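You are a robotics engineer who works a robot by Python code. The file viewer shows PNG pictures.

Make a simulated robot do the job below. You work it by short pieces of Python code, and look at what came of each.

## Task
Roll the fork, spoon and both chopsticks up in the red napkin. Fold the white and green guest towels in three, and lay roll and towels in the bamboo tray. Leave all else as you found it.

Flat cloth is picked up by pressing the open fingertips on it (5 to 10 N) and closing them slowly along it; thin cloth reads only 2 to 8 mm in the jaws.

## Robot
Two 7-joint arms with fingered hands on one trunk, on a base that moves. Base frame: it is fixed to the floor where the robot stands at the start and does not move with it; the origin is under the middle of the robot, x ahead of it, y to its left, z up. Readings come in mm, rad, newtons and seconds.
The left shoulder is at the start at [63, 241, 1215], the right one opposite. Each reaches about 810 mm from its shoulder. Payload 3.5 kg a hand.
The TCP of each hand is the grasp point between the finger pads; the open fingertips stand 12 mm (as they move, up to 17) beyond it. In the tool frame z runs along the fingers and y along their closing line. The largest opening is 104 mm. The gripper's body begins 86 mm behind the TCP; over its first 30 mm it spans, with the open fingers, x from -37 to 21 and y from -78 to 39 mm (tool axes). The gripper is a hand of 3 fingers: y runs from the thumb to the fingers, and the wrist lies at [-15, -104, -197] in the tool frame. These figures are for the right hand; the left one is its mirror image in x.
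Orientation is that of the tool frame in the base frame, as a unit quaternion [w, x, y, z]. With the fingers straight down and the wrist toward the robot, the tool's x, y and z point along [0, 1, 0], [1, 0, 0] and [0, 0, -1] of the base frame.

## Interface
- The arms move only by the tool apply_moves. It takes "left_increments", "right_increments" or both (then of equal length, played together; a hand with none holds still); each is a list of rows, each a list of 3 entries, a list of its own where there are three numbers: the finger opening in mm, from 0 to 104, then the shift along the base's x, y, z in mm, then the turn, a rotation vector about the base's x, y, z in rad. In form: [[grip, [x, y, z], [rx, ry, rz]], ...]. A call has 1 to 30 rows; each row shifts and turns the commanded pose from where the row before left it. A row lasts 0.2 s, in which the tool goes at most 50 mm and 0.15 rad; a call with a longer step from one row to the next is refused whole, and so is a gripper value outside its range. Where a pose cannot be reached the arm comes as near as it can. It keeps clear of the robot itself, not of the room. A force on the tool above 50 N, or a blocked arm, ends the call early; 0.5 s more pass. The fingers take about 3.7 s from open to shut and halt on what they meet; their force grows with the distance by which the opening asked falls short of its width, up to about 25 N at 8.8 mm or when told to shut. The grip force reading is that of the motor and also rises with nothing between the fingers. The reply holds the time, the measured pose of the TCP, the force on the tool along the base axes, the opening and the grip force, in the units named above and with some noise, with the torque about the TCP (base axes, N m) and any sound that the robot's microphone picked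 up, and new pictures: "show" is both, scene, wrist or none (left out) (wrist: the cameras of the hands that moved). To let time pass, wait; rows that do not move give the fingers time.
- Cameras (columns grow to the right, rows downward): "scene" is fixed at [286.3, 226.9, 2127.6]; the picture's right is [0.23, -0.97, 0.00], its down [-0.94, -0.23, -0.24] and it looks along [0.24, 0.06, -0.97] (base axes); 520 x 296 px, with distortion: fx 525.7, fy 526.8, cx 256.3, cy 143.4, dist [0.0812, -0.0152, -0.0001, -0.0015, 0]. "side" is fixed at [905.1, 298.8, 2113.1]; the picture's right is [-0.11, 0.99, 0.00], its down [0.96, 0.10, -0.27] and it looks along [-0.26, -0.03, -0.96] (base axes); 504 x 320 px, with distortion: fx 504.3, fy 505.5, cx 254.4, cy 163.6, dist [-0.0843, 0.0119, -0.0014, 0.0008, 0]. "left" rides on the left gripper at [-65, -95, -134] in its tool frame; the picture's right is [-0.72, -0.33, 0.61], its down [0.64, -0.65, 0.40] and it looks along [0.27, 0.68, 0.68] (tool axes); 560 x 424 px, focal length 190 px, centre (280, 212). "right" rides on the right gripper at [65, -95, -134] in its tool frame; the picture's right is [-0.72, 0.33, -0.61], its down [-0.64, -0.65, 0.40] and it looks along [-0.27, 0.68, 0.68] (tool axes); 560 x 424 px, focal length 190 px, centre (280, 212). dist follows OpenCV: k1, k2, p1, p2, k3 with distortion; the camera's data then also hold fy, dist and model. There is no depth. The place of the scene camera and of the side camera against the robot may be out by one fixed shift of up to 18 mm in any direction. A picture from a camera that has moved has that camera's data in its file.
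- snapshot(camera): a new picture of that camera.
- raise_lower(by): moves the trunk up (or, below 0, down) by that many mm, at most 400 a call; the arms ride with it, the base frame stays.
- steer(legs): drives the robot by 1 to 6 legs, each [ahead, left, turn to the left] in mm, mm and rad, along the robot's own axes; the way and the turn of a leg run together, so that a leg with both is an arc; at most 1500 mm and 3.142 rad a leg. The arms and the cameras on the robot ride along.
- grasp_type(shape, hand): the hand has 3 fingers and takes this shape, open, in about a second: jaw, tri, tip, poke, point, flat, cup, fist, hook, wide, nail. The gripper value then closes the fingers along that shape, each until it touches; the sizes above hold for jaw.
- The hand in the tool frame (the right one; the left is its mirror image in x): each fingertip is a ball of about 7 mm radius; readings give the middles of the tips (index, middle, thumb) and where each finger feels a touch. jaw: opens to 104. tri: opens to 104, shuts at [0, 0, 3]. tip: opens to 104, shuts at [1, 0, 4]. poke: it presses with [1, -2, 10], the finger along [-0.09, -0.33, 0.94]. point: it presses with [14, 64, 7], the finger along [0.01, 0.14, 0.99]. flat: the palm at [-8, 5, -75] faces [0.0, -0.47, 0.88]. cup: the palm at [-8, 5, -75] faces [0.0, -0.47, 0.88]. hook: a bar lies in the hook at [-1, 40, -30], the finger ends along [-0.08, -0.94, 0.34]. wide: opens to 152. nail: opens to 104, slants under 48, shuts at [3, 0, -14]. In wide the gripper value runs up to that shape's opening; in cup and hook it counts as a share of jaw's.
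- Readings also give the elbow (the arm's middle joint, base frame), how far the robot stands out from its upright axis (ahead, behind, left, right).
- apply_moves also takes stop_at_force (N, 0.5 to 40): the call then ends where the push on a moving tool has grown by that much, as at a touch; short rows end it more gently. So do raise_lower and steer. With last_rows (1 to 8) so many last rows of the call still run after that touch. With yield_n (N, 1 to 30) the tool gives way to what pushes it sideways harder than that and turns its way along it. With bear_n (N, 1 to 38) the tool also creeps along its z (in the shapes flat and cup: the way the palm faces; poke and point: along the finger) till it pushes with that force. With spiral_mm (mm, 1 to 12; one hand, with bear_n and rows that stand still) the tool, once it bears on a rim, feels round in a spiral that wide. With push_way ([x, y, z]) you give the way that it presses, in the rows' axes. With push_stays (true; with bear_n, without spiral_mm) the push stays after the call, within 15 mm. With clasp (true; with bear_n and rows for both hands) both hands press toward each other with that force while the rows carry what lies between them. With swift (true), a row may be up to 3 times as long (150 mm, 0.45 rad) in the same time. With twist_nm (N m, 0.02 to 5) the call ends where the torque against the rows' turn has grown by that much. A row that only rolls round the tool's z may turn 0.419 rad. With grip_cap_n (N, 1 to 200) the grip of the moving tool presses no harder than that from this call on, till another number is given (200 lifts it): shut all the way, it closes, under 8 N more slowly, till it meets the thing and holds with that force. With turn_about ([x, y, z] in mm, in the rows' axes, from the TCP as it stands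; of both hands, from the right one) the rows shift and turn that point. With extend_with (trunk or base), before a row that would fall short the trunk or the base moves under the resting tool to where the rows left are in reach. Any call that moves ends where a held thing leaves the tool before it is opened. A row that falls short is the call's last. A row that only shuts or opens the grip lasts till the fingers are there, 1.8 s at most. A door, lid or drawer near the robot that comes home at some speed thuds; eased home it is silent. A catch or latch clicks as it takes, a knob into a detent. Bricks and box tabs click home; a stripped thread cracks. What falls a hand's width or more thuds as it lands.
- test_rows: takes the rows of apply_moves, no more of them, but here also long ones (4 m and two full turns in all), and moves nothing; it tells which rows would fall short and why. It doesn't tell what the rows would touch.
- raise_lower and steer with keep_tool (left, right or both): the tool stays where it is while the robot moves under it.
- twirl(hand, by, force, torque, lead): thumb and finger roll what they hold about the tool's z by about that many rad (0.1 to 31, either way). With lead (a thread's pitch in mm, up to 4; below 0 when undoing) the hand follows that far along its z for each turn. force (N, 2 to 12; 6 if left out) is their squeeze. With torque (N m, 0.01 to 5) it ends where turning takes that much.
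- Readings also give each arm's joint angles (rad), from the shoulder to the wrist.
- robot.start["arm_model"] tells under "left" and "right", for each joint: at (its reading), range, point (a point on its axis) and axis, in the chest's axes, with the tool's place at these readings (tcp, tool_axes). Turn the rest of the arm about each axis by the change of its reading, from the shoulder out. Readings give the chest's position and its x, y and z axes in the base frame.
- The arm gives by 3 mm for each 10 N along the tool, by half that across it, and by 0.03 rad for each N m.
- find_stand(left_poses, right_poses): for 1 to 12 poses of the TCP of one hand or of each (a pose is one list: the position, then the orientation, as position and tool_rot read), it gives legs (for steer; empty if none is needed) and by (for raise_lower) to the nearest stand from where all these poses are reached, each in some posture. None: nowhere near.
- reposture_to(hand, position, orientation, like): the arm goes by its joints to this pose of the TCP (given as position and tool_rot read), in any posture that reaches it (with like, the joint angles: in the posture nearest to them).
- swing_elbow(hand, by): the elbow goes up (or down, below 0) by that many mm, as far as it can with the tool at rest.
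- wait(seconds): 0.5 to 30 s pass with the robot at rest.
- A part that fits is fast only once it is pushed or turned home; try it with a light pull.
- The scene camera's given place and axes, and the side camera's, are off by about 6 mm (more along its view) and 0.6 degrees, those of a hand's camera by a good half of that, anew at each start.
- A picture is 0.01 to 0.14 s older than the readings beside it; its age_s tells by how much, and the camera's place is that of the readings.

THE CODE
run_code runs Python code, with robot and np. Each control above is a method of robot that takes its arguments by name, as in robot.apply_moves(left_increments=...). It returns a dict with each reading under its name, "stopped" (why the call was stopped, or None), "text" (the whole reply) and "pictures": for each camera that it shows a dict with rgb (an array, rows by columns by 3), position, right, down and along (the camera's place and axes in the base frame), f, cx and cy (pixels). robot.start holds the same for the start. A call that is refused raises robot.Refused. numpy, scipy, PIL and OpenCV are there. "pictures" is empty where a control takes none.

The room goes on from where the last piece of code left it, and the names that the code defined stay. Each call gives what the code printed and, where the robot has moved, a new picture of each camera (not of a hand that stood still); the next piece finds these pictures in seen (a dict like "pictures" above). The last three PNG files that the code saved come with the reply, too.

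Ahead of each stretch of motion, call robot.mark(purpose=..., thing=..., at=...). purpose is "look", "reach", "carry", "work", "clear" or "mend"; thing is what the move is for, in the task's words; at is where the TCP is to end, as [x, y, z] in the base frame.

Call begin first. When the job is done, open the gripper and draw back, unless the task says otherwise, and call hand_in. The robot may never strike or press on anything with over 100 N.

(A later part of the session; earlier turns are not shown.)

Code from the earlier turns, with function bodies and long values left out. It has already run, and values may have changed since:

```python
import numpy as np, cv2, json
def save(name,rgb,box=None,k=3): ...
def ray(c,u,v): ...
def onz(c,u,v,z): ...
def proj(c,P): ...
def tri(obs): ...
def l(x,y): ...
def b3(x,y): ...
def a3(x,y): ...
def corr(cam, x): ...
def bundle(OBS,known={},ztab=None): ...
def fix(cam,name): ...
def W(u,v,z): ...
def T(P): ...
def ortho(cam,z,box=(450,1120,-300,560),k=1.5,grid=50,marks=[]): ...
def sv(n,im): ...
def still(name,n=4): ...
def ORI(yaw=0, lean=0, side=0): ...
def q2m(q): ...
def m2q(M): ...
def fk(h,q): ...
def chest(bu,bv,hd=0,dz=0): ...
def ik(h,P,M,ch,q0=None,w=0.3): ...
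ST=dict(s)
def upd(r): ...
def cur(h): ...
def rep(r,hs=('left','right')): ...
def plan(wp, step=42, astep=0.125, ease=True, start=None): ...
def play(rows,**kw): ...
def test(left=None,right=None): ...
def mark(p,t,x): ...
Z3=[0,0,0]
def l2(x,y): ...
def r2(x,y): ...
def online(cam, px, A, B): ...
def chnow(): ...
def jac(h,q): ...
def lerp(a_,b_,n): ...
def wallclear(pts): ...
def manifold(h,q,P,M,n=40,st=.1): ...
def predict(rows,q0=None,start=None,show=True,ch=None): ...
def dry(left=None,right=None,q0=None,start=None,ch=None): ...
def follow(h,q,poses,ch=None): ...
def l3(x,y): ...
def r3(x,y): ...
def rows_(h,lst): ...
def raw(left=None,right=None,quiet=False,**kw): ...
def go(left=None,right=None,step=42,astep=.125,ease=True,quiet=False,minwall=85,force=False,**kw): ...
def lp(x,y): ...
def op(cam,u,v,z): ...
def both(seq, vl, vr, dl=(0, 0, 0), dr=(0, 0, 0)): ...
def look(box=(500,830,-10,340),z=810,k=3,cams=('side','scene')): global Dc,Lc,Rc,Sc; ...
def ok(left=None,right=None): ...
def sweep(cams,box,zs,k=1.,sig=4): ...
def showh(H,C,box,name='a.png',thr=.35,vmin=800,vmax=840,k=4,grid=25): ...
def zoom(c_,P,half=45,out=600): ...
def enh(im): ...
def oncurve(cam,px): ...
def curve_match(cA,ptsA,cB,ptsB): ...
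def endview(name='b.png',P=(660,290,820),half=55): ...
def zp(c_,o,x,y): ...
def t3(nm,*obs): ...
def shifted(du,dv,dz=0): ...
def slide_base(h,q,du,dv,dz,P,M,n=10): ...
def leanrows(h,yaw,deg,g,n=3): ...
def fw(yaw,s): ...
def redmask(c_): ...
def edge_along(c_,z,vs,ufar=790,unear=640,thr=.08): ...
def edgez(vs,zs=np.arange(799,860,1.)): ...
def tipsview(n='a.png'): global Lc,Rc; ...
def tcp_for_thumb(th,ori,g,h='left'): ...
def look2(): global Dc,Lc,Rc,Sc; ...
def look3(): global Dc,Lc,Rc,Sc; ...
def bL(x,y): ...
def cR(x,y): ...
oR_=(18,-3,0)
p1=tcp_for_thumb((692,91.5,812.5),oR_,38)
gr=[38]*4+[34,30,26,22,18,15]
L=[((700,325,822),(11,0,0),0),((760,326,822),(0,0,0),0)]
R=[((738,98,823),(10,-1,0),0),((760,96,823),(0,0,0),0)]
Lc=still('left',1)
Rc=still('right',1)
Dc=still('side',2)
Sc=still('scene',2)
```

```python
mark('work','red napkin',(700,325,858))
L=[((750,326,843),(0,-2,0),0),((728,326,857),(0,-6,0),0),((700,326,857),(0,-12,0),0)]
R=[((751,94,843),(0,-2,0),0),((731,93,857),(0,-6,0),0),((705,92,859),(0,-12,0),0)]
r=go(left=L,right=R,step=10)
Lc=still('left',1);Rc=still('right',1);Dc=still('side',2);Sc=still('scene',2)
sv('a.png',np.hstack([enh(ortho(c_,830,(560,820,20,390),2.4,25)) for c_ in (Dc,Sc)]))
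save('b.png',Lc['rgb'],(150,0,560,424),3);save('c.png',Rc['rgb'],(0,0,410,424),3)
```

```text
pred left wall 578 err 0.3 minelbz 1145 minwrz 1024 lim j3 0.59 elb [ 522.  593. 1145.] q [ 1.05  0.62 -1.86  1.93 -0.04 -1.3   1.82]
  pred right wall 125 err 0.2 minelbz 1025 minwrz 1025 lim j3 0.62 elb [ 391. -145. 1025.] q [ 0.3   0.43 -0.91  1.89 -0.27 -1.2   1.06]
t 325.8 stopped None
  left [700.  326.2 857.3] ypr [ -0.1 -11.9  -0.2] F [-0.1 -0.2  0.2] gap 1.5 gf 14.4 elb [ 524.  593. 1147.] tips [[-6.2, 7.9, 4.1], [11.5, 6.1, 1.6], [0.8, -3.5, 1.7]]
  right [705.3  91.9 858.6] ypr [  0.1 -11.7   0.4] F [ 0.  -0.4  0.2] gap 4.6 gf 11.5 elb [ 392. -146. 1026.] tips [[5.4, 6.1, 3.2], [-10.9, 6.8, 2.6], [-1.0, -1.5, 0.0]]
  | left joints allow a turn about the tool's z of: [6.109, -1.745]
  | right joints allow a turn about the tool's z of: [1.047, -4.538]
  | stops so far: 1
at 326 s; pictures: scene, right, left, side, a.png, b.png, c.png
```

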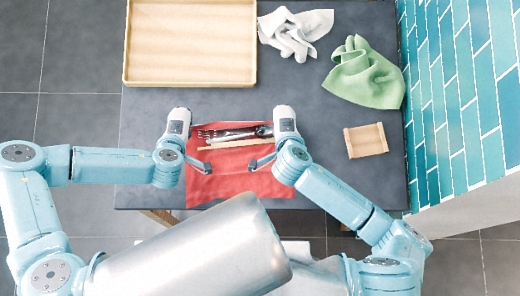

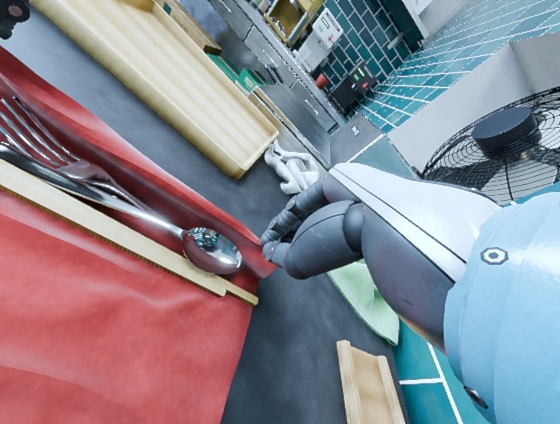

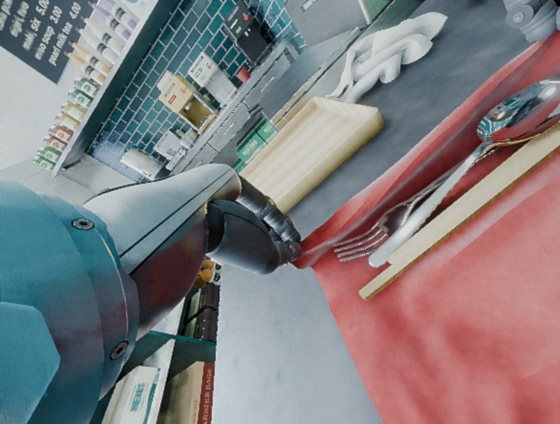

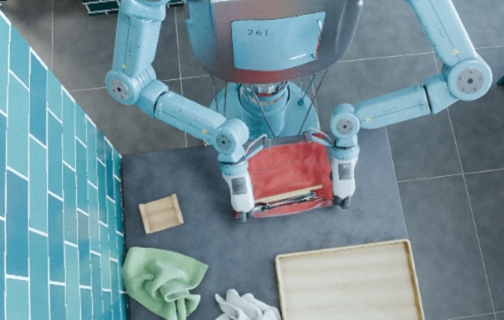

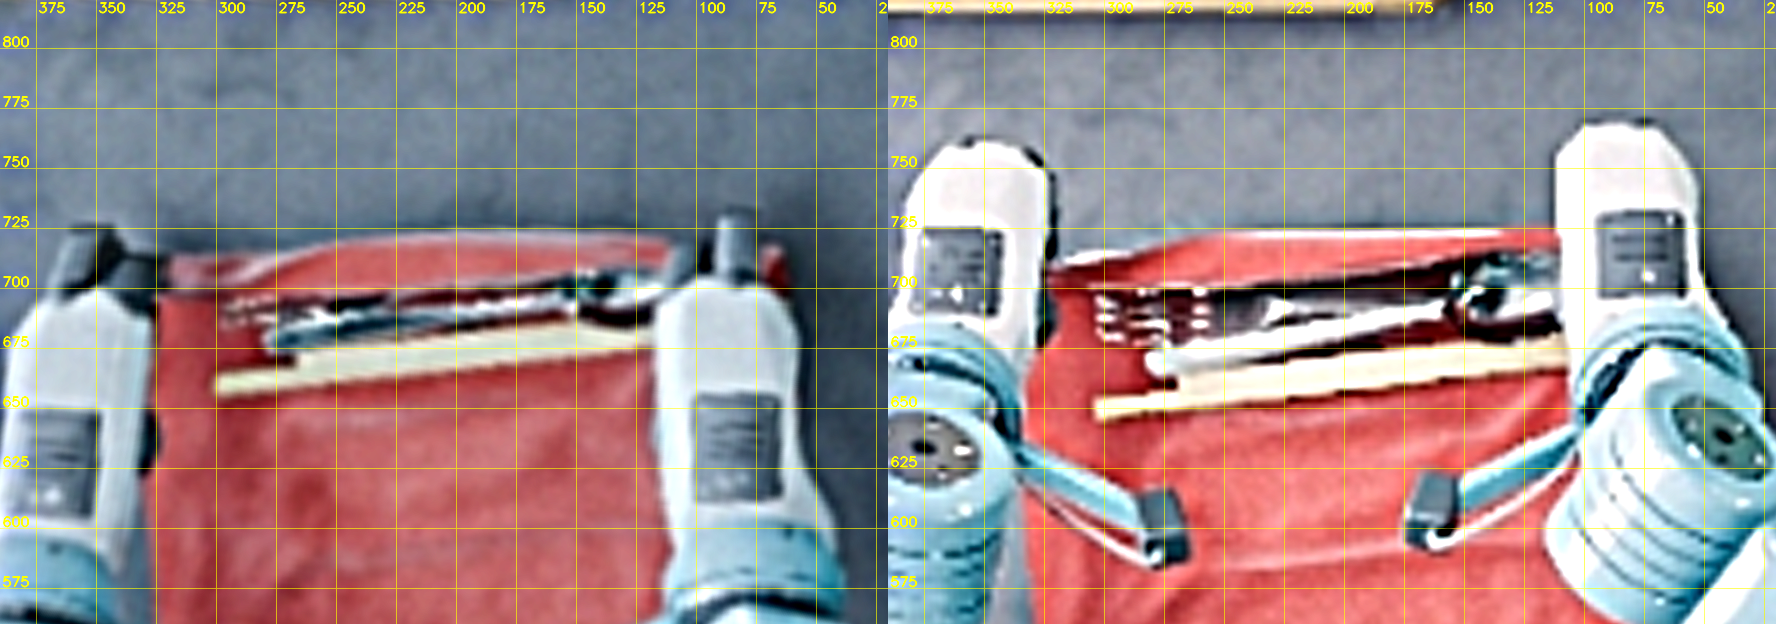

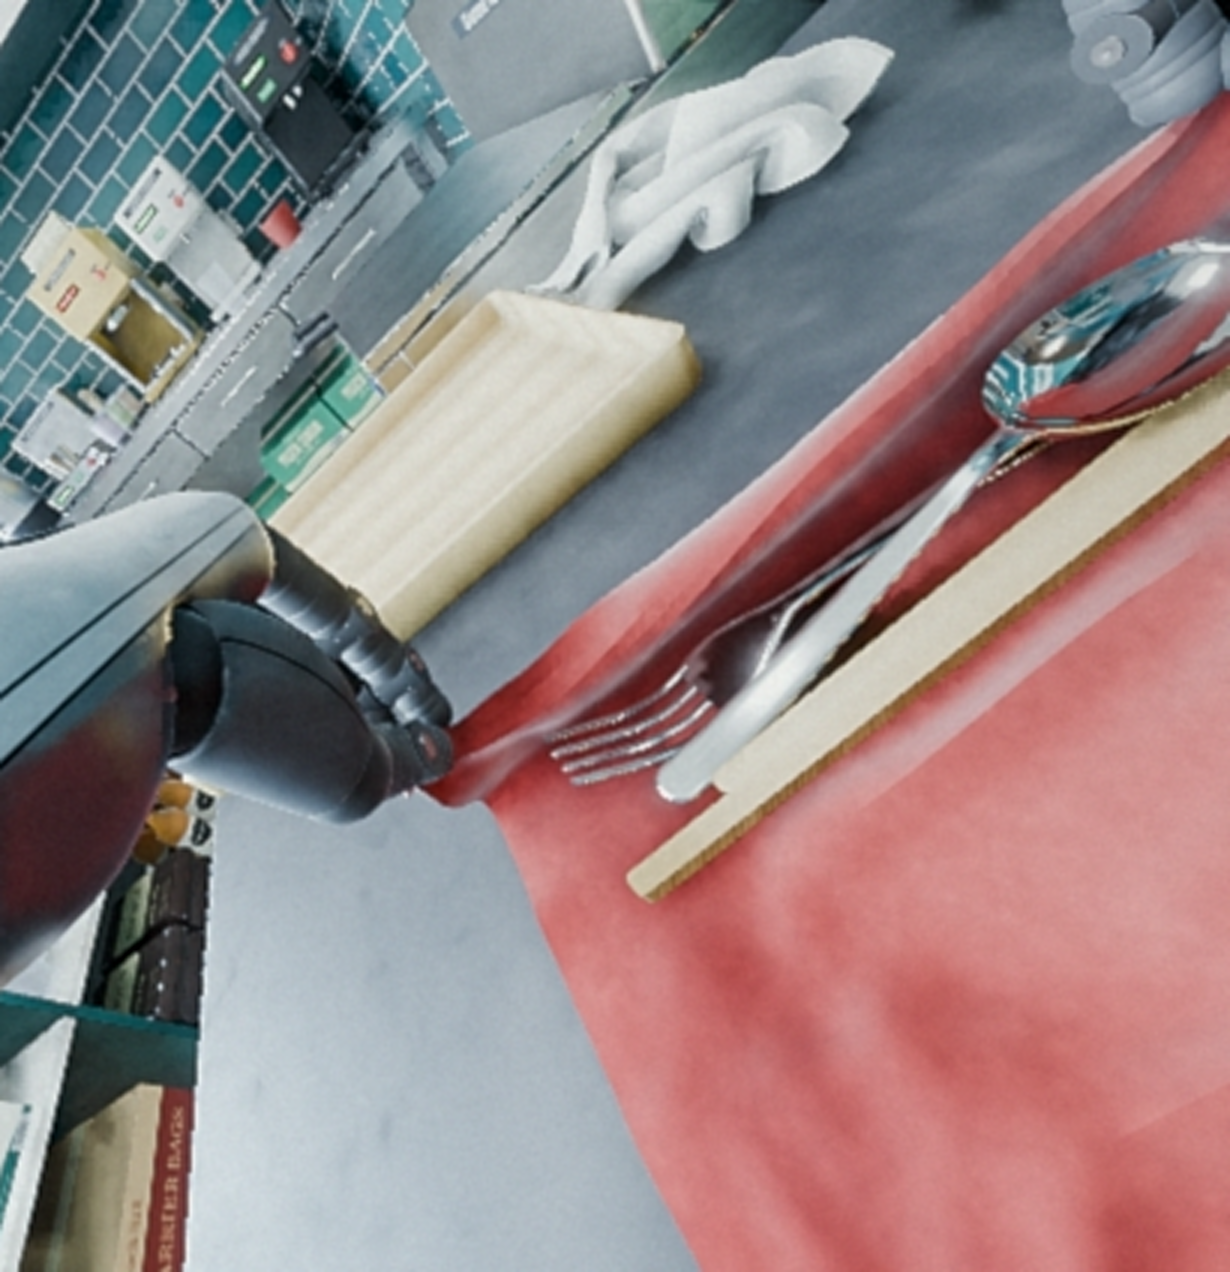

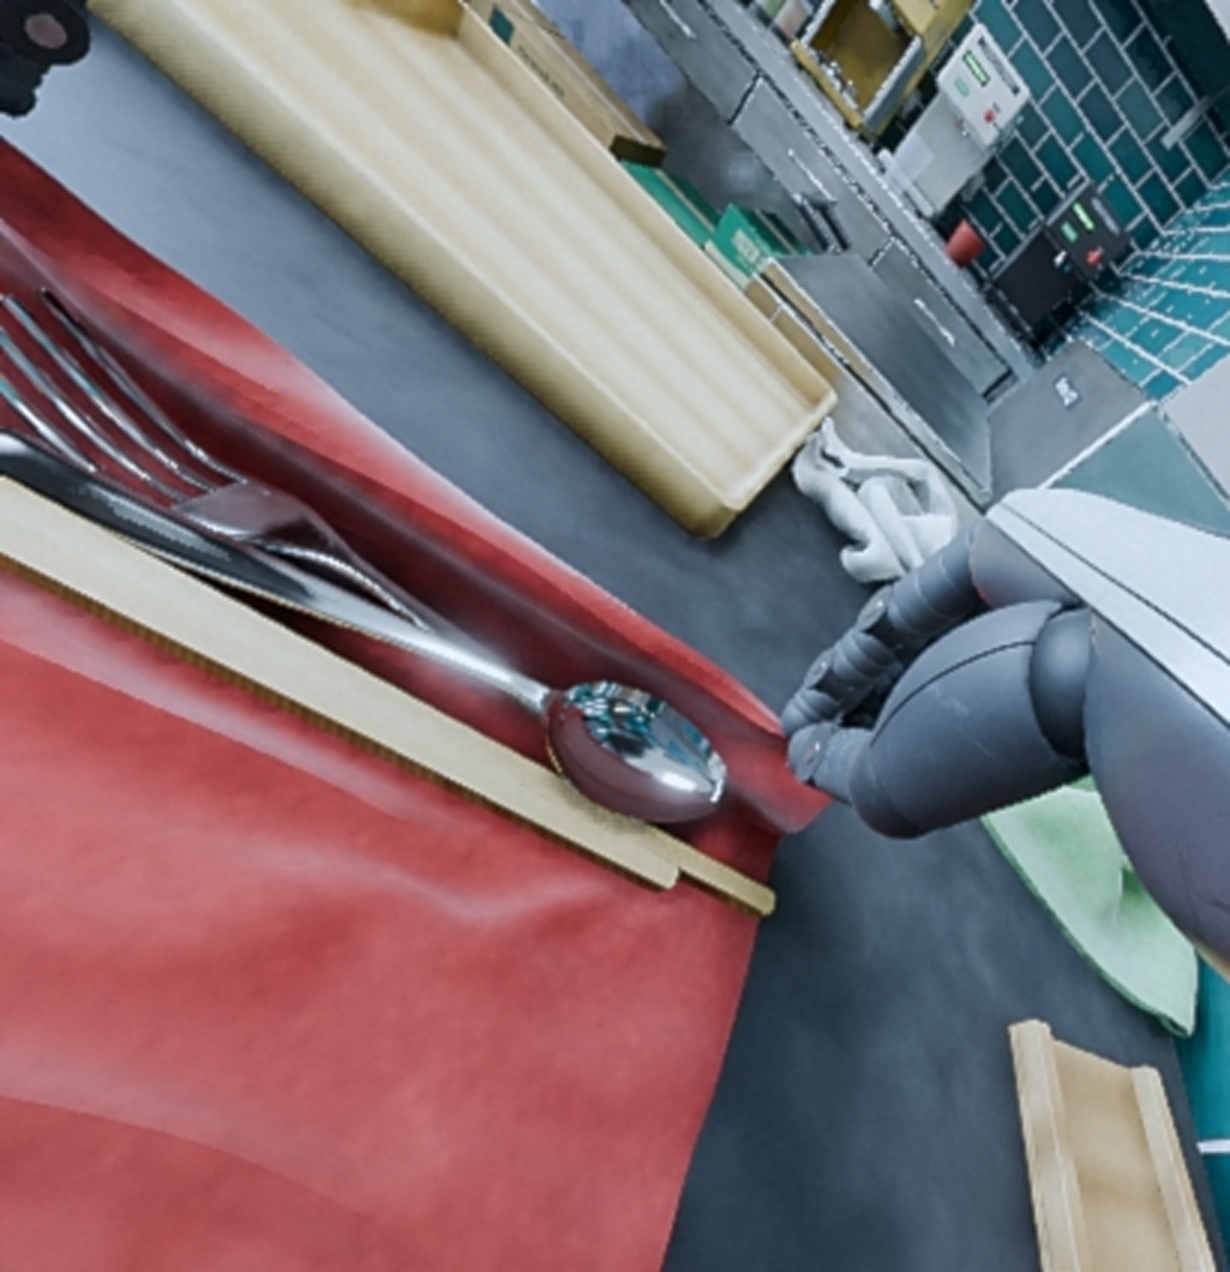

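```python
mark('work','red napkin',(664,326,828))
L=[((678,326,846),(0,-18,0),0),((664,326,828),(0,-22,0),0)]
R=[((690,91,852),(0,-18,0),0),((678,90,841),(0,-22,0),0)]
r=go(left=L,right=R,step=8)
Lc=still('left',1);Rc=still('right',1);Dc=still('side',2);Sc=still('scene',2)
sv('a.png',np.hstack([enh(ortho(c_,825,(560,820,20,390),2.4,25)) for c_ in (Dc,Sc)]))
save('b.png',Lc['rgb'],(150,0,560,424),3);save('c.png',Rc['rgb'],(0,0,410,424),3)
```

```text
pred left wall 579 err 0.2 minelbz 1110 minwrz 972 lim j3 0.57 elb [ 499.  585. 1110.] q [ 0.9   0.58 -1.97  1.89 -0.4  -1.43  1.99]
  pred right wall 137 err 0.2 minelbz 1018 minwrz 985 lim j3 0.60 elb [ 347. -152. 1018.] q [ 0.15  0.46 -0.96  1.89 -0.63 -1.07  1.26]
t 328.1 stopped None
  left [664.  326.  827.3] ypr [ -0.  -22.    0.2] F [-0.  -1.  -0.6] gap 1.5 gf 13.8 elb [ 500.  584. 1109.] tips [[-6.2, 7.9, 4.1], [11.5, 6.1, 1.6], [0.3, -2.5, 1.5]]
  right [677.5  90.3 841.2] ypr [  0.1 -22.1  -0.2] F [ 0.3 -0.3  0.4] gap 4.6 gf 11.6 elb [ 346. -151. 1017.] tips [[5.4, 6.1, 3.2], [-11.2, 6.9, 3.3], [-1.0, -1.5, 0.0]]
  | left joints allow a turn about the tool's z of: [5.76, -2.094]
  | right joints allow a turn about the tool's z of: [1.047, -1.92]
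  | stops so far: 1
at 328 s; pictures: scene, right, left, side, a.png, b.png, c.png
```

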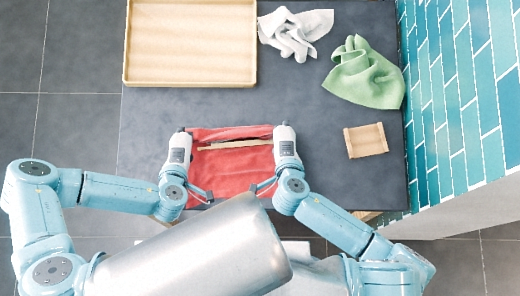

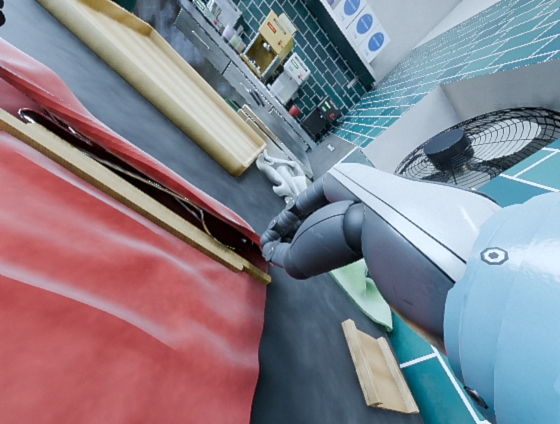

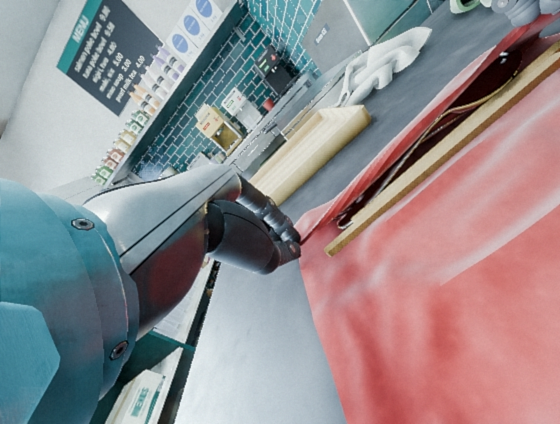

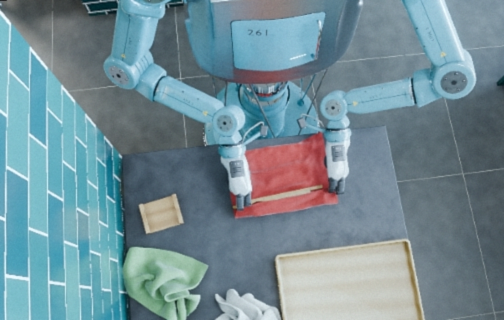

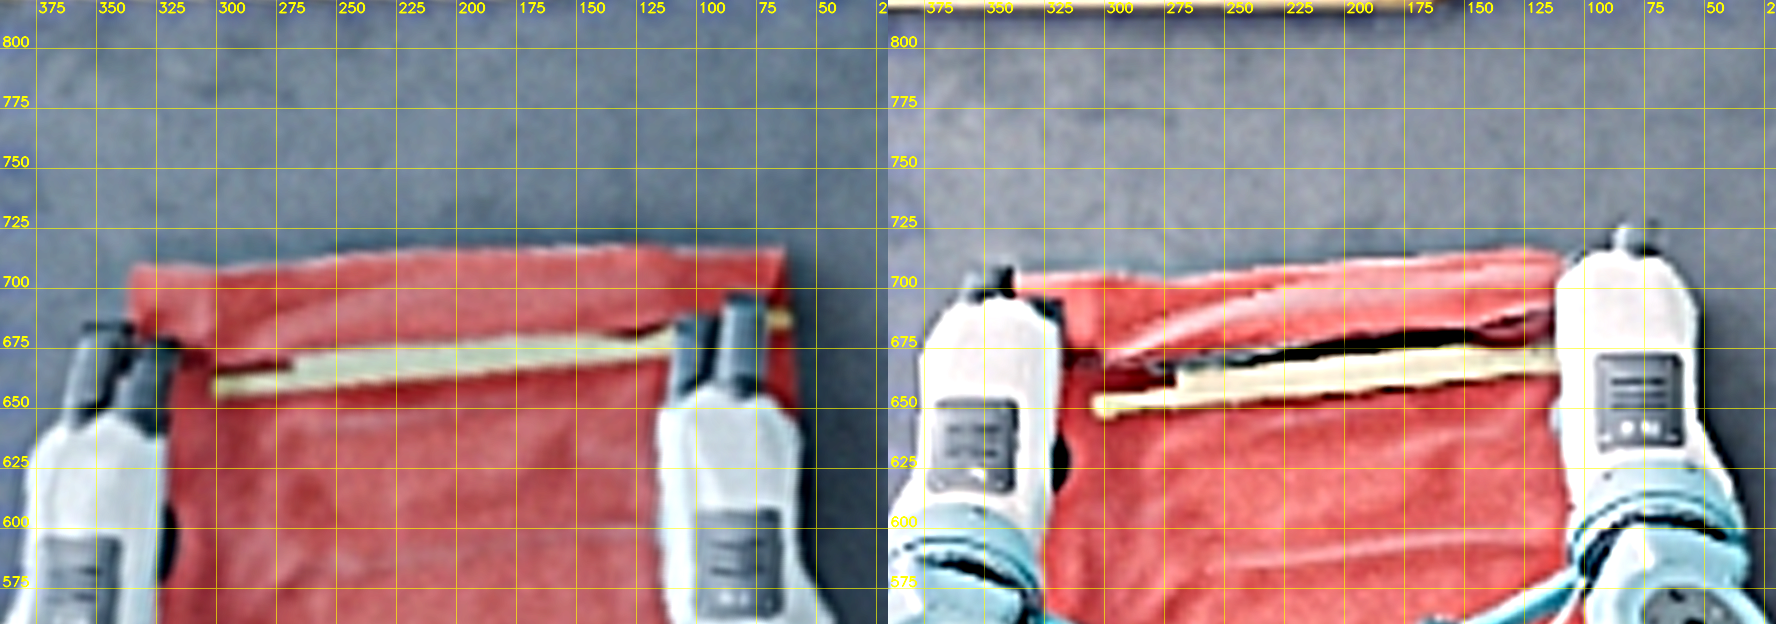

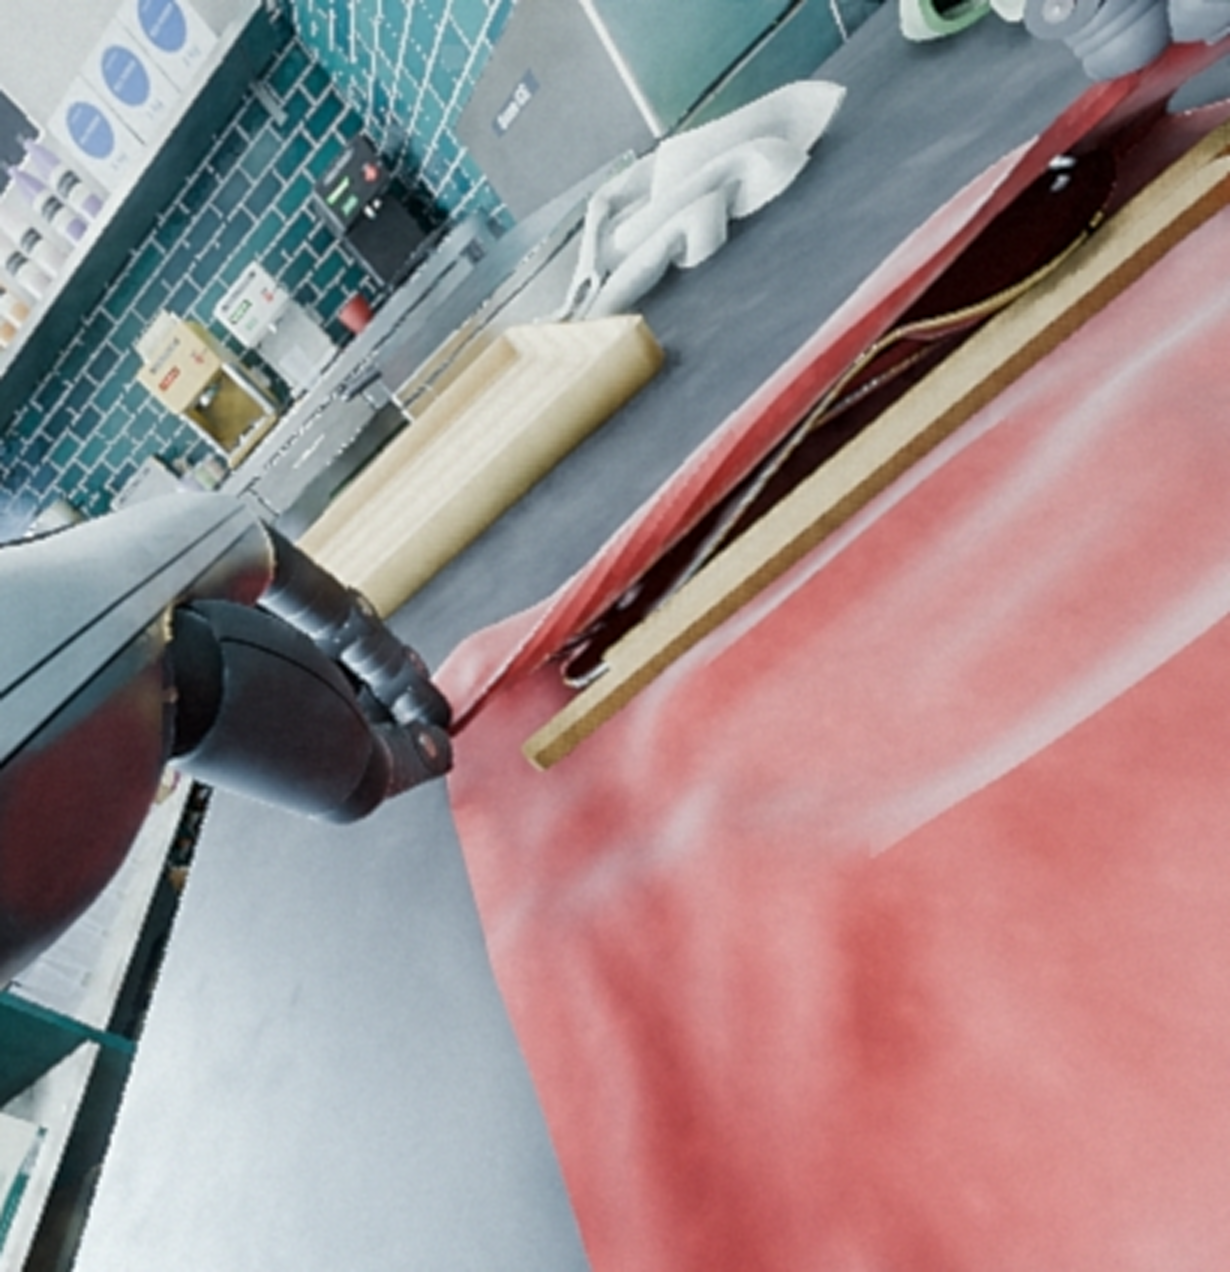

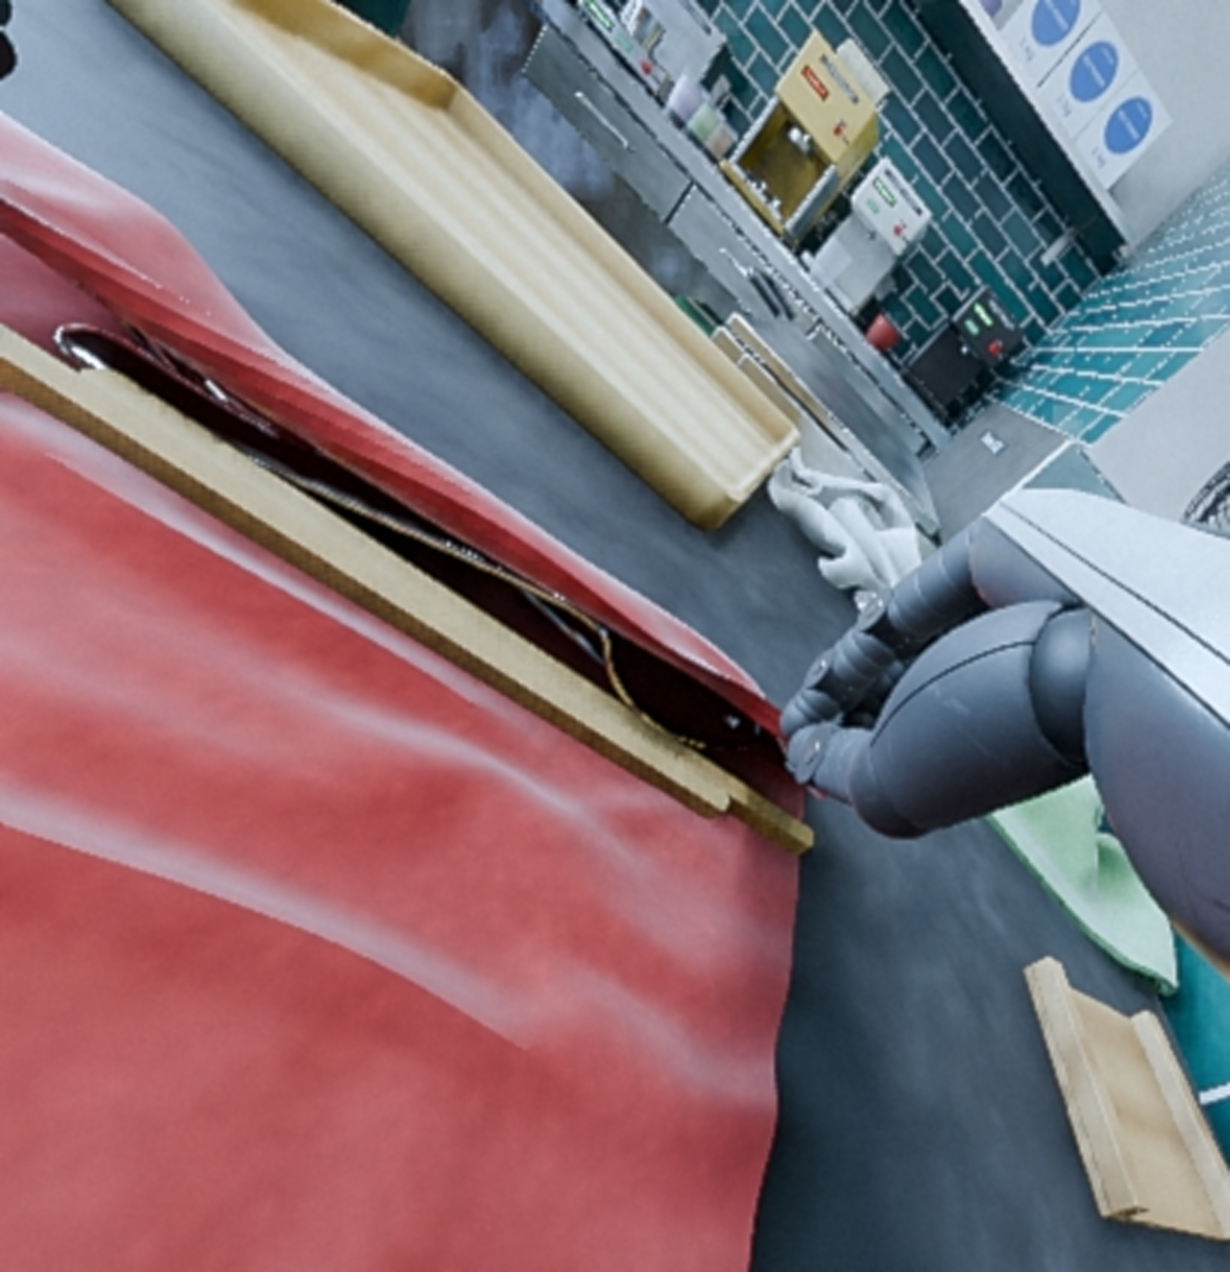

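```python
mark('clear','red napkin',(672,326,865))
r=raw(left=[(5,Z3),(10,(-1,0,0)),(15,(-1,0,1)),(18,(0,0,3))],right=[(5,Z3),(10,(-1,0,0)),(15,(-1,0,1)),(18,(0,0,3))],quiet=True)
r=go(left=[((663,327,848),(0,-18,0),18),((685,322,872),(0,-6,-4),14)],right=[((677,88,860),(0,-18,0),18),((690,95,876),(0,-6,0),14)],step=14)
Lc=still('left',3);Rc=still('right',3);Dc=still('side',3);Sc=still('scene',3)
sv('a.png',np.hstack([enh(ortho(c_,822,(560,820,20,390),2.4,25)) for c_ in (Dc,Sc)]))
save('b.png',Lc['rgb'],(150,0,560,424),3);save('c.png',Rc['rgb'],(0,0,410,424),3)
```

```text
pred left wall 580 err 0.0 minelbz 1117 minwrz 989 lim j3 0.48 elb [ 523.  608. 1161.] q [ 1.1   0.67 -1.84  2.01  0.1  -1.24  1.8 ]
  pred right wall 134 err 0.0 minelbz 1019 minwrz 1001 lim j3 0.51 elb [ 397. -141. 1025.] q [ 0.32  0.41 -0.88  1.97 -0.14 -1.35  0.97]
t 331.0 stopped None
  left [684.6 322.4 872.1] ypr [ 0.3 -6.2 -3.9] F [-0.5  0.5 -0.2] gap 13.1 gf 0.0 elb [ 524.  607. 1161.] tips [[-5.4, 14.8, 4.1], [10.5, 14.3, 4.8], [-0.5, -15.8, 2.6]]
  right [689.8  95.3 876.3] ypr [ 0.1 -5.9 -0.2] F [-0.3 -0.5  0.1] gap 13.9 gf 0.0 elb [ 400. -142. 1026.] tips [[5.9, 13.8, 3.8], [-11.3, 14.2, 4.3], [-0.4, -14.9, 2.7]]
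  | left joints allow a turn about the tool's z of: [6.109, -1.745]
  | right joints allow a turn about the tool's z of: [1.222, -4.363]
  | stops so far: 1
at 331 s; pictures: scene, right, left, side, a.png, b.png, c.png
```

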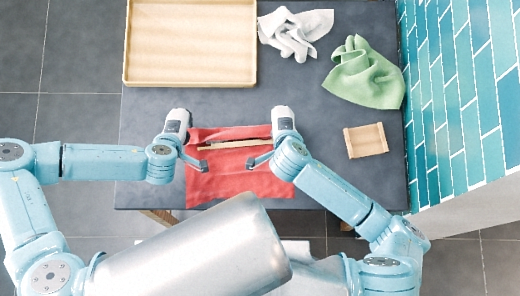

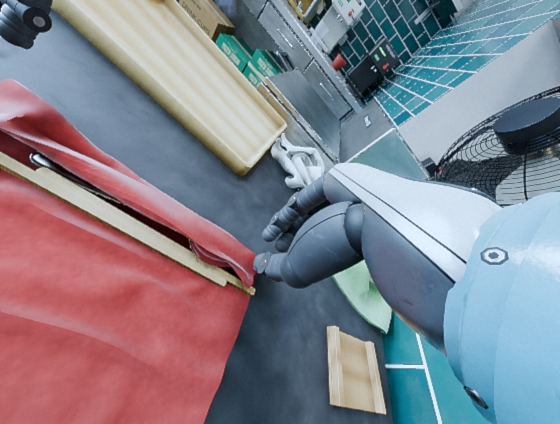

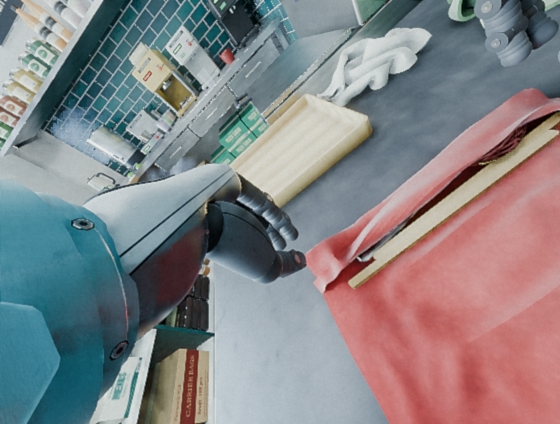

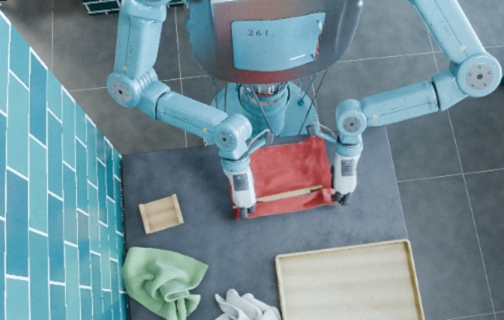

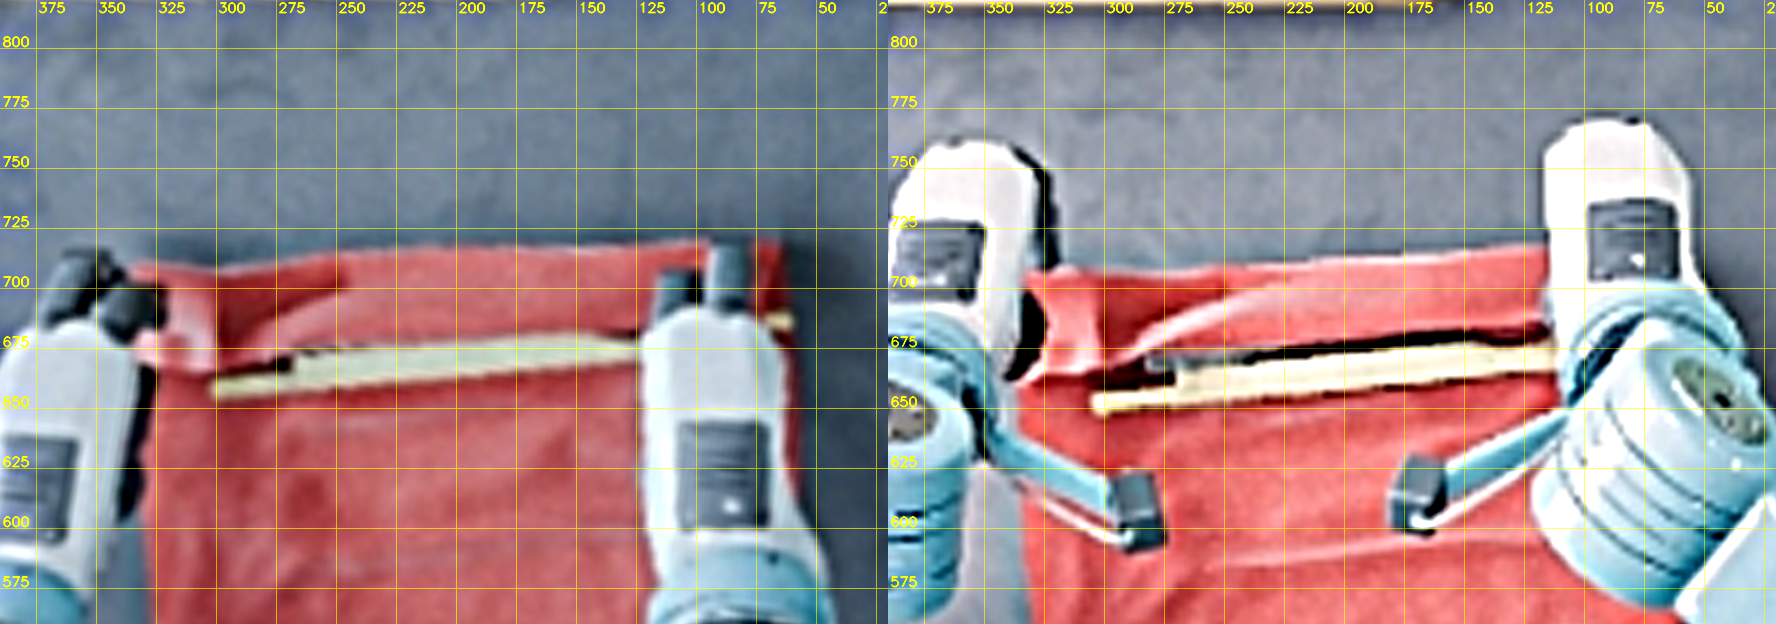

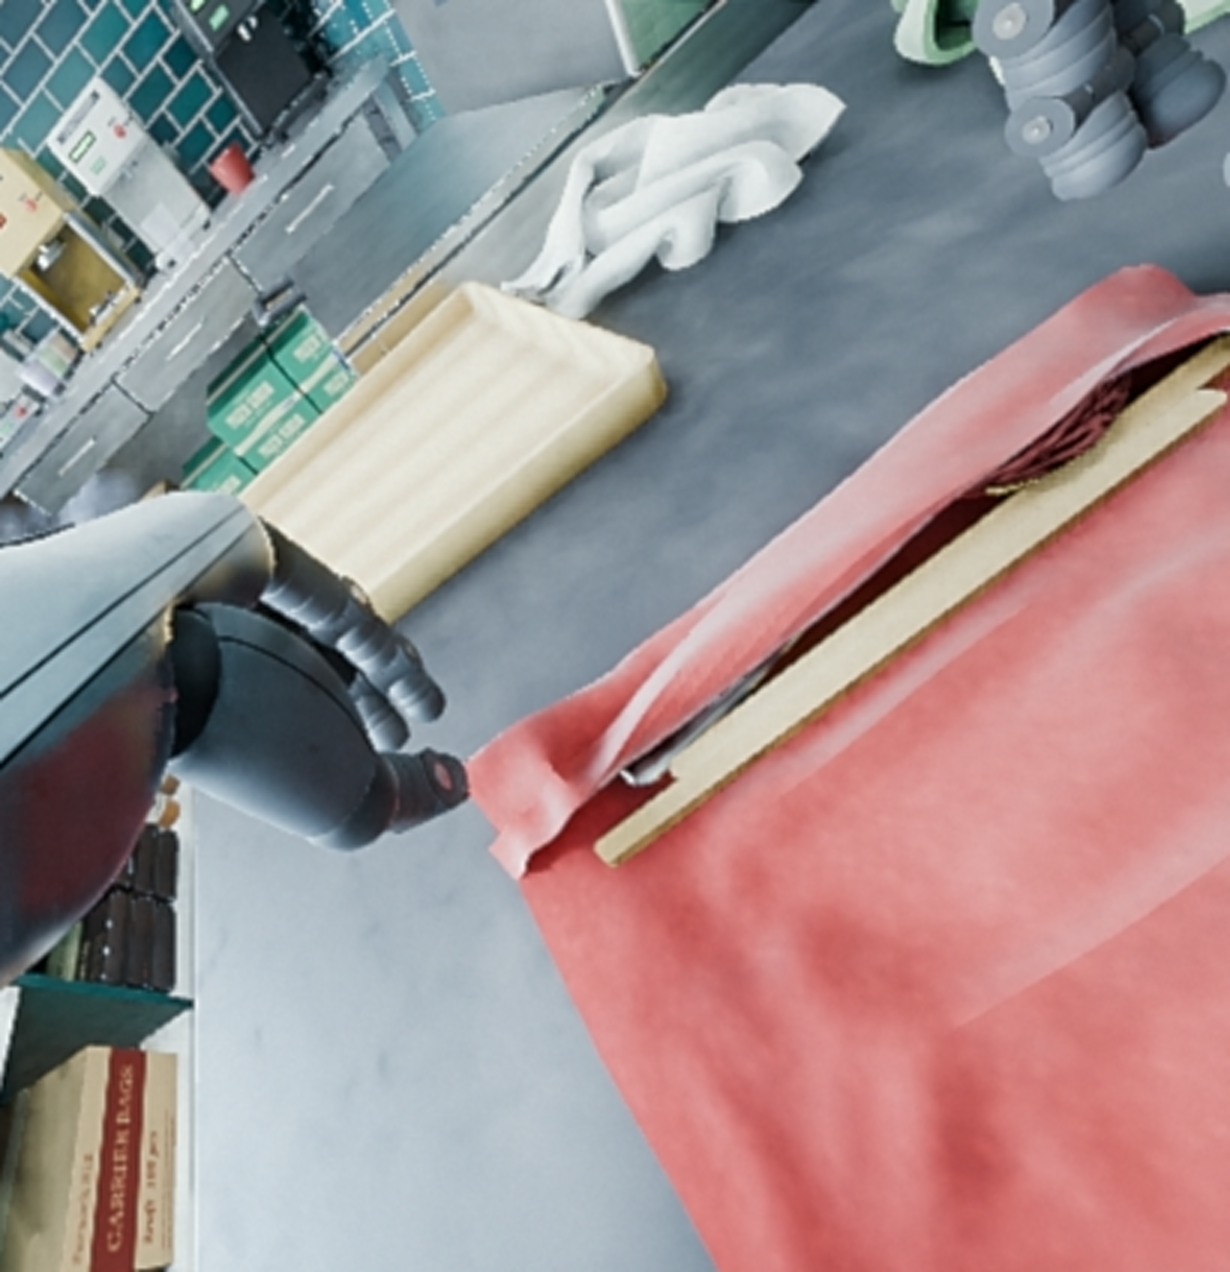

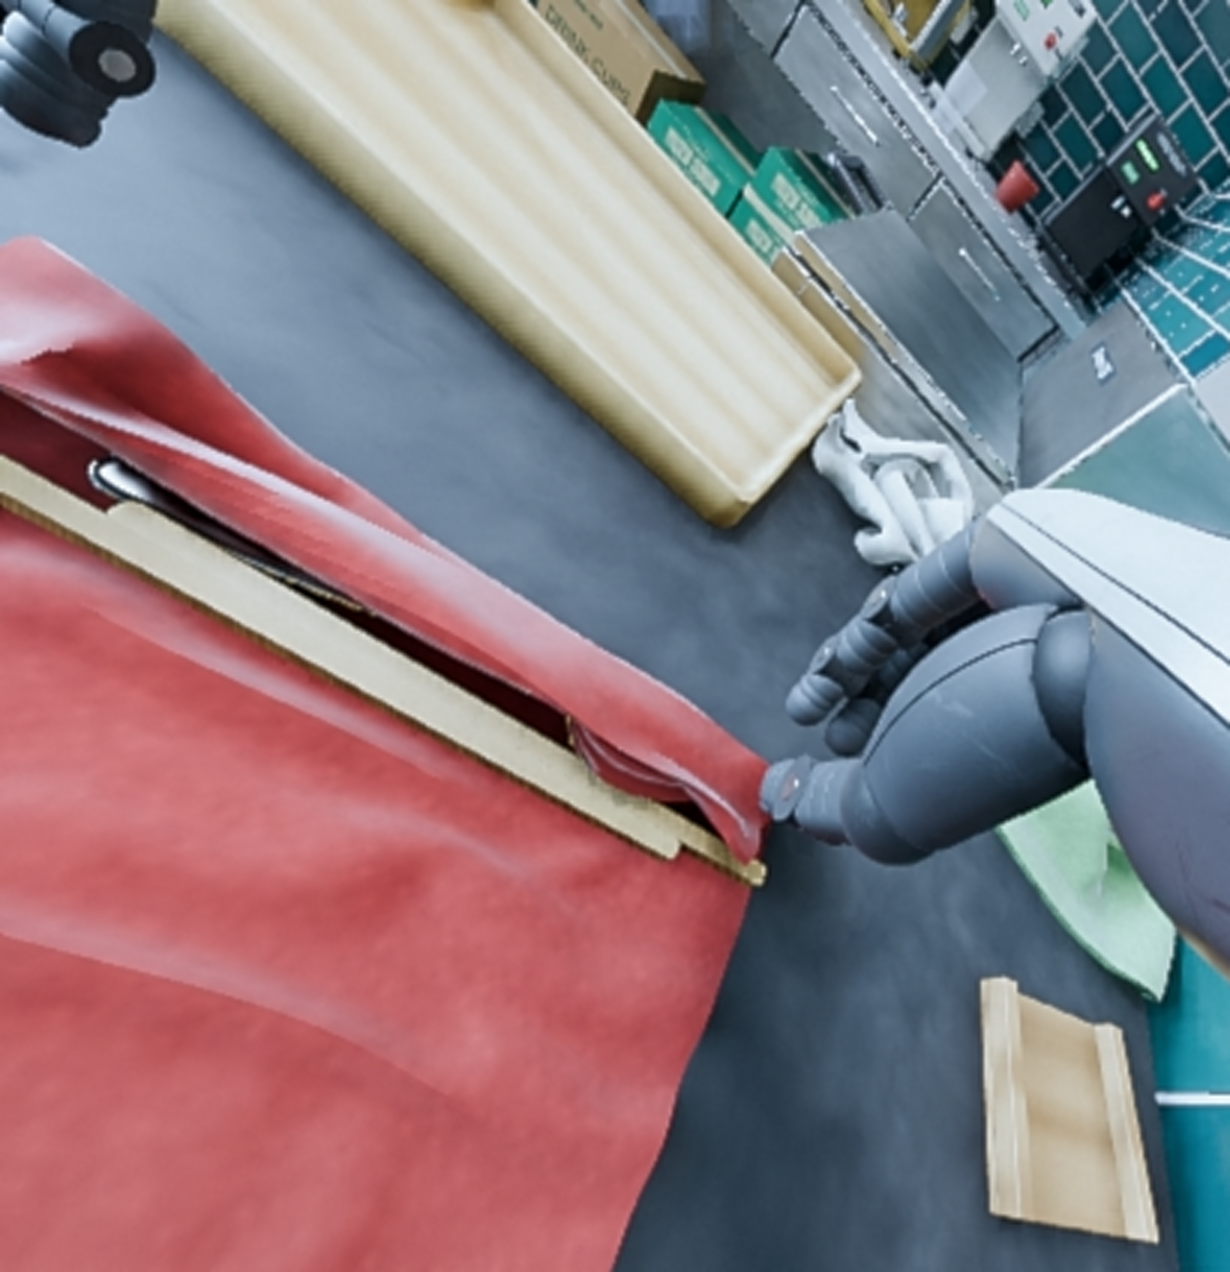

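```python
box=(630,740,50,350)
H,C=sweep([Lc,Rc],box,np.arange(798,848,1.),1.5,3)
showh(H,C,box,'a.png',.3,800,840,5,25)
Dc=still('side',8)
iD,oD=zoom(Dc,(695,200,822),60,1400);sv('b.png',enh(iD)[400:1000])
sv('c.png',np.vstack([enh(ortho(c_,825,box,5,25)) for c_ in (Lc,Rc)]))
```

```text
at 331 s; pictures: a.png, b.png, c.png
```

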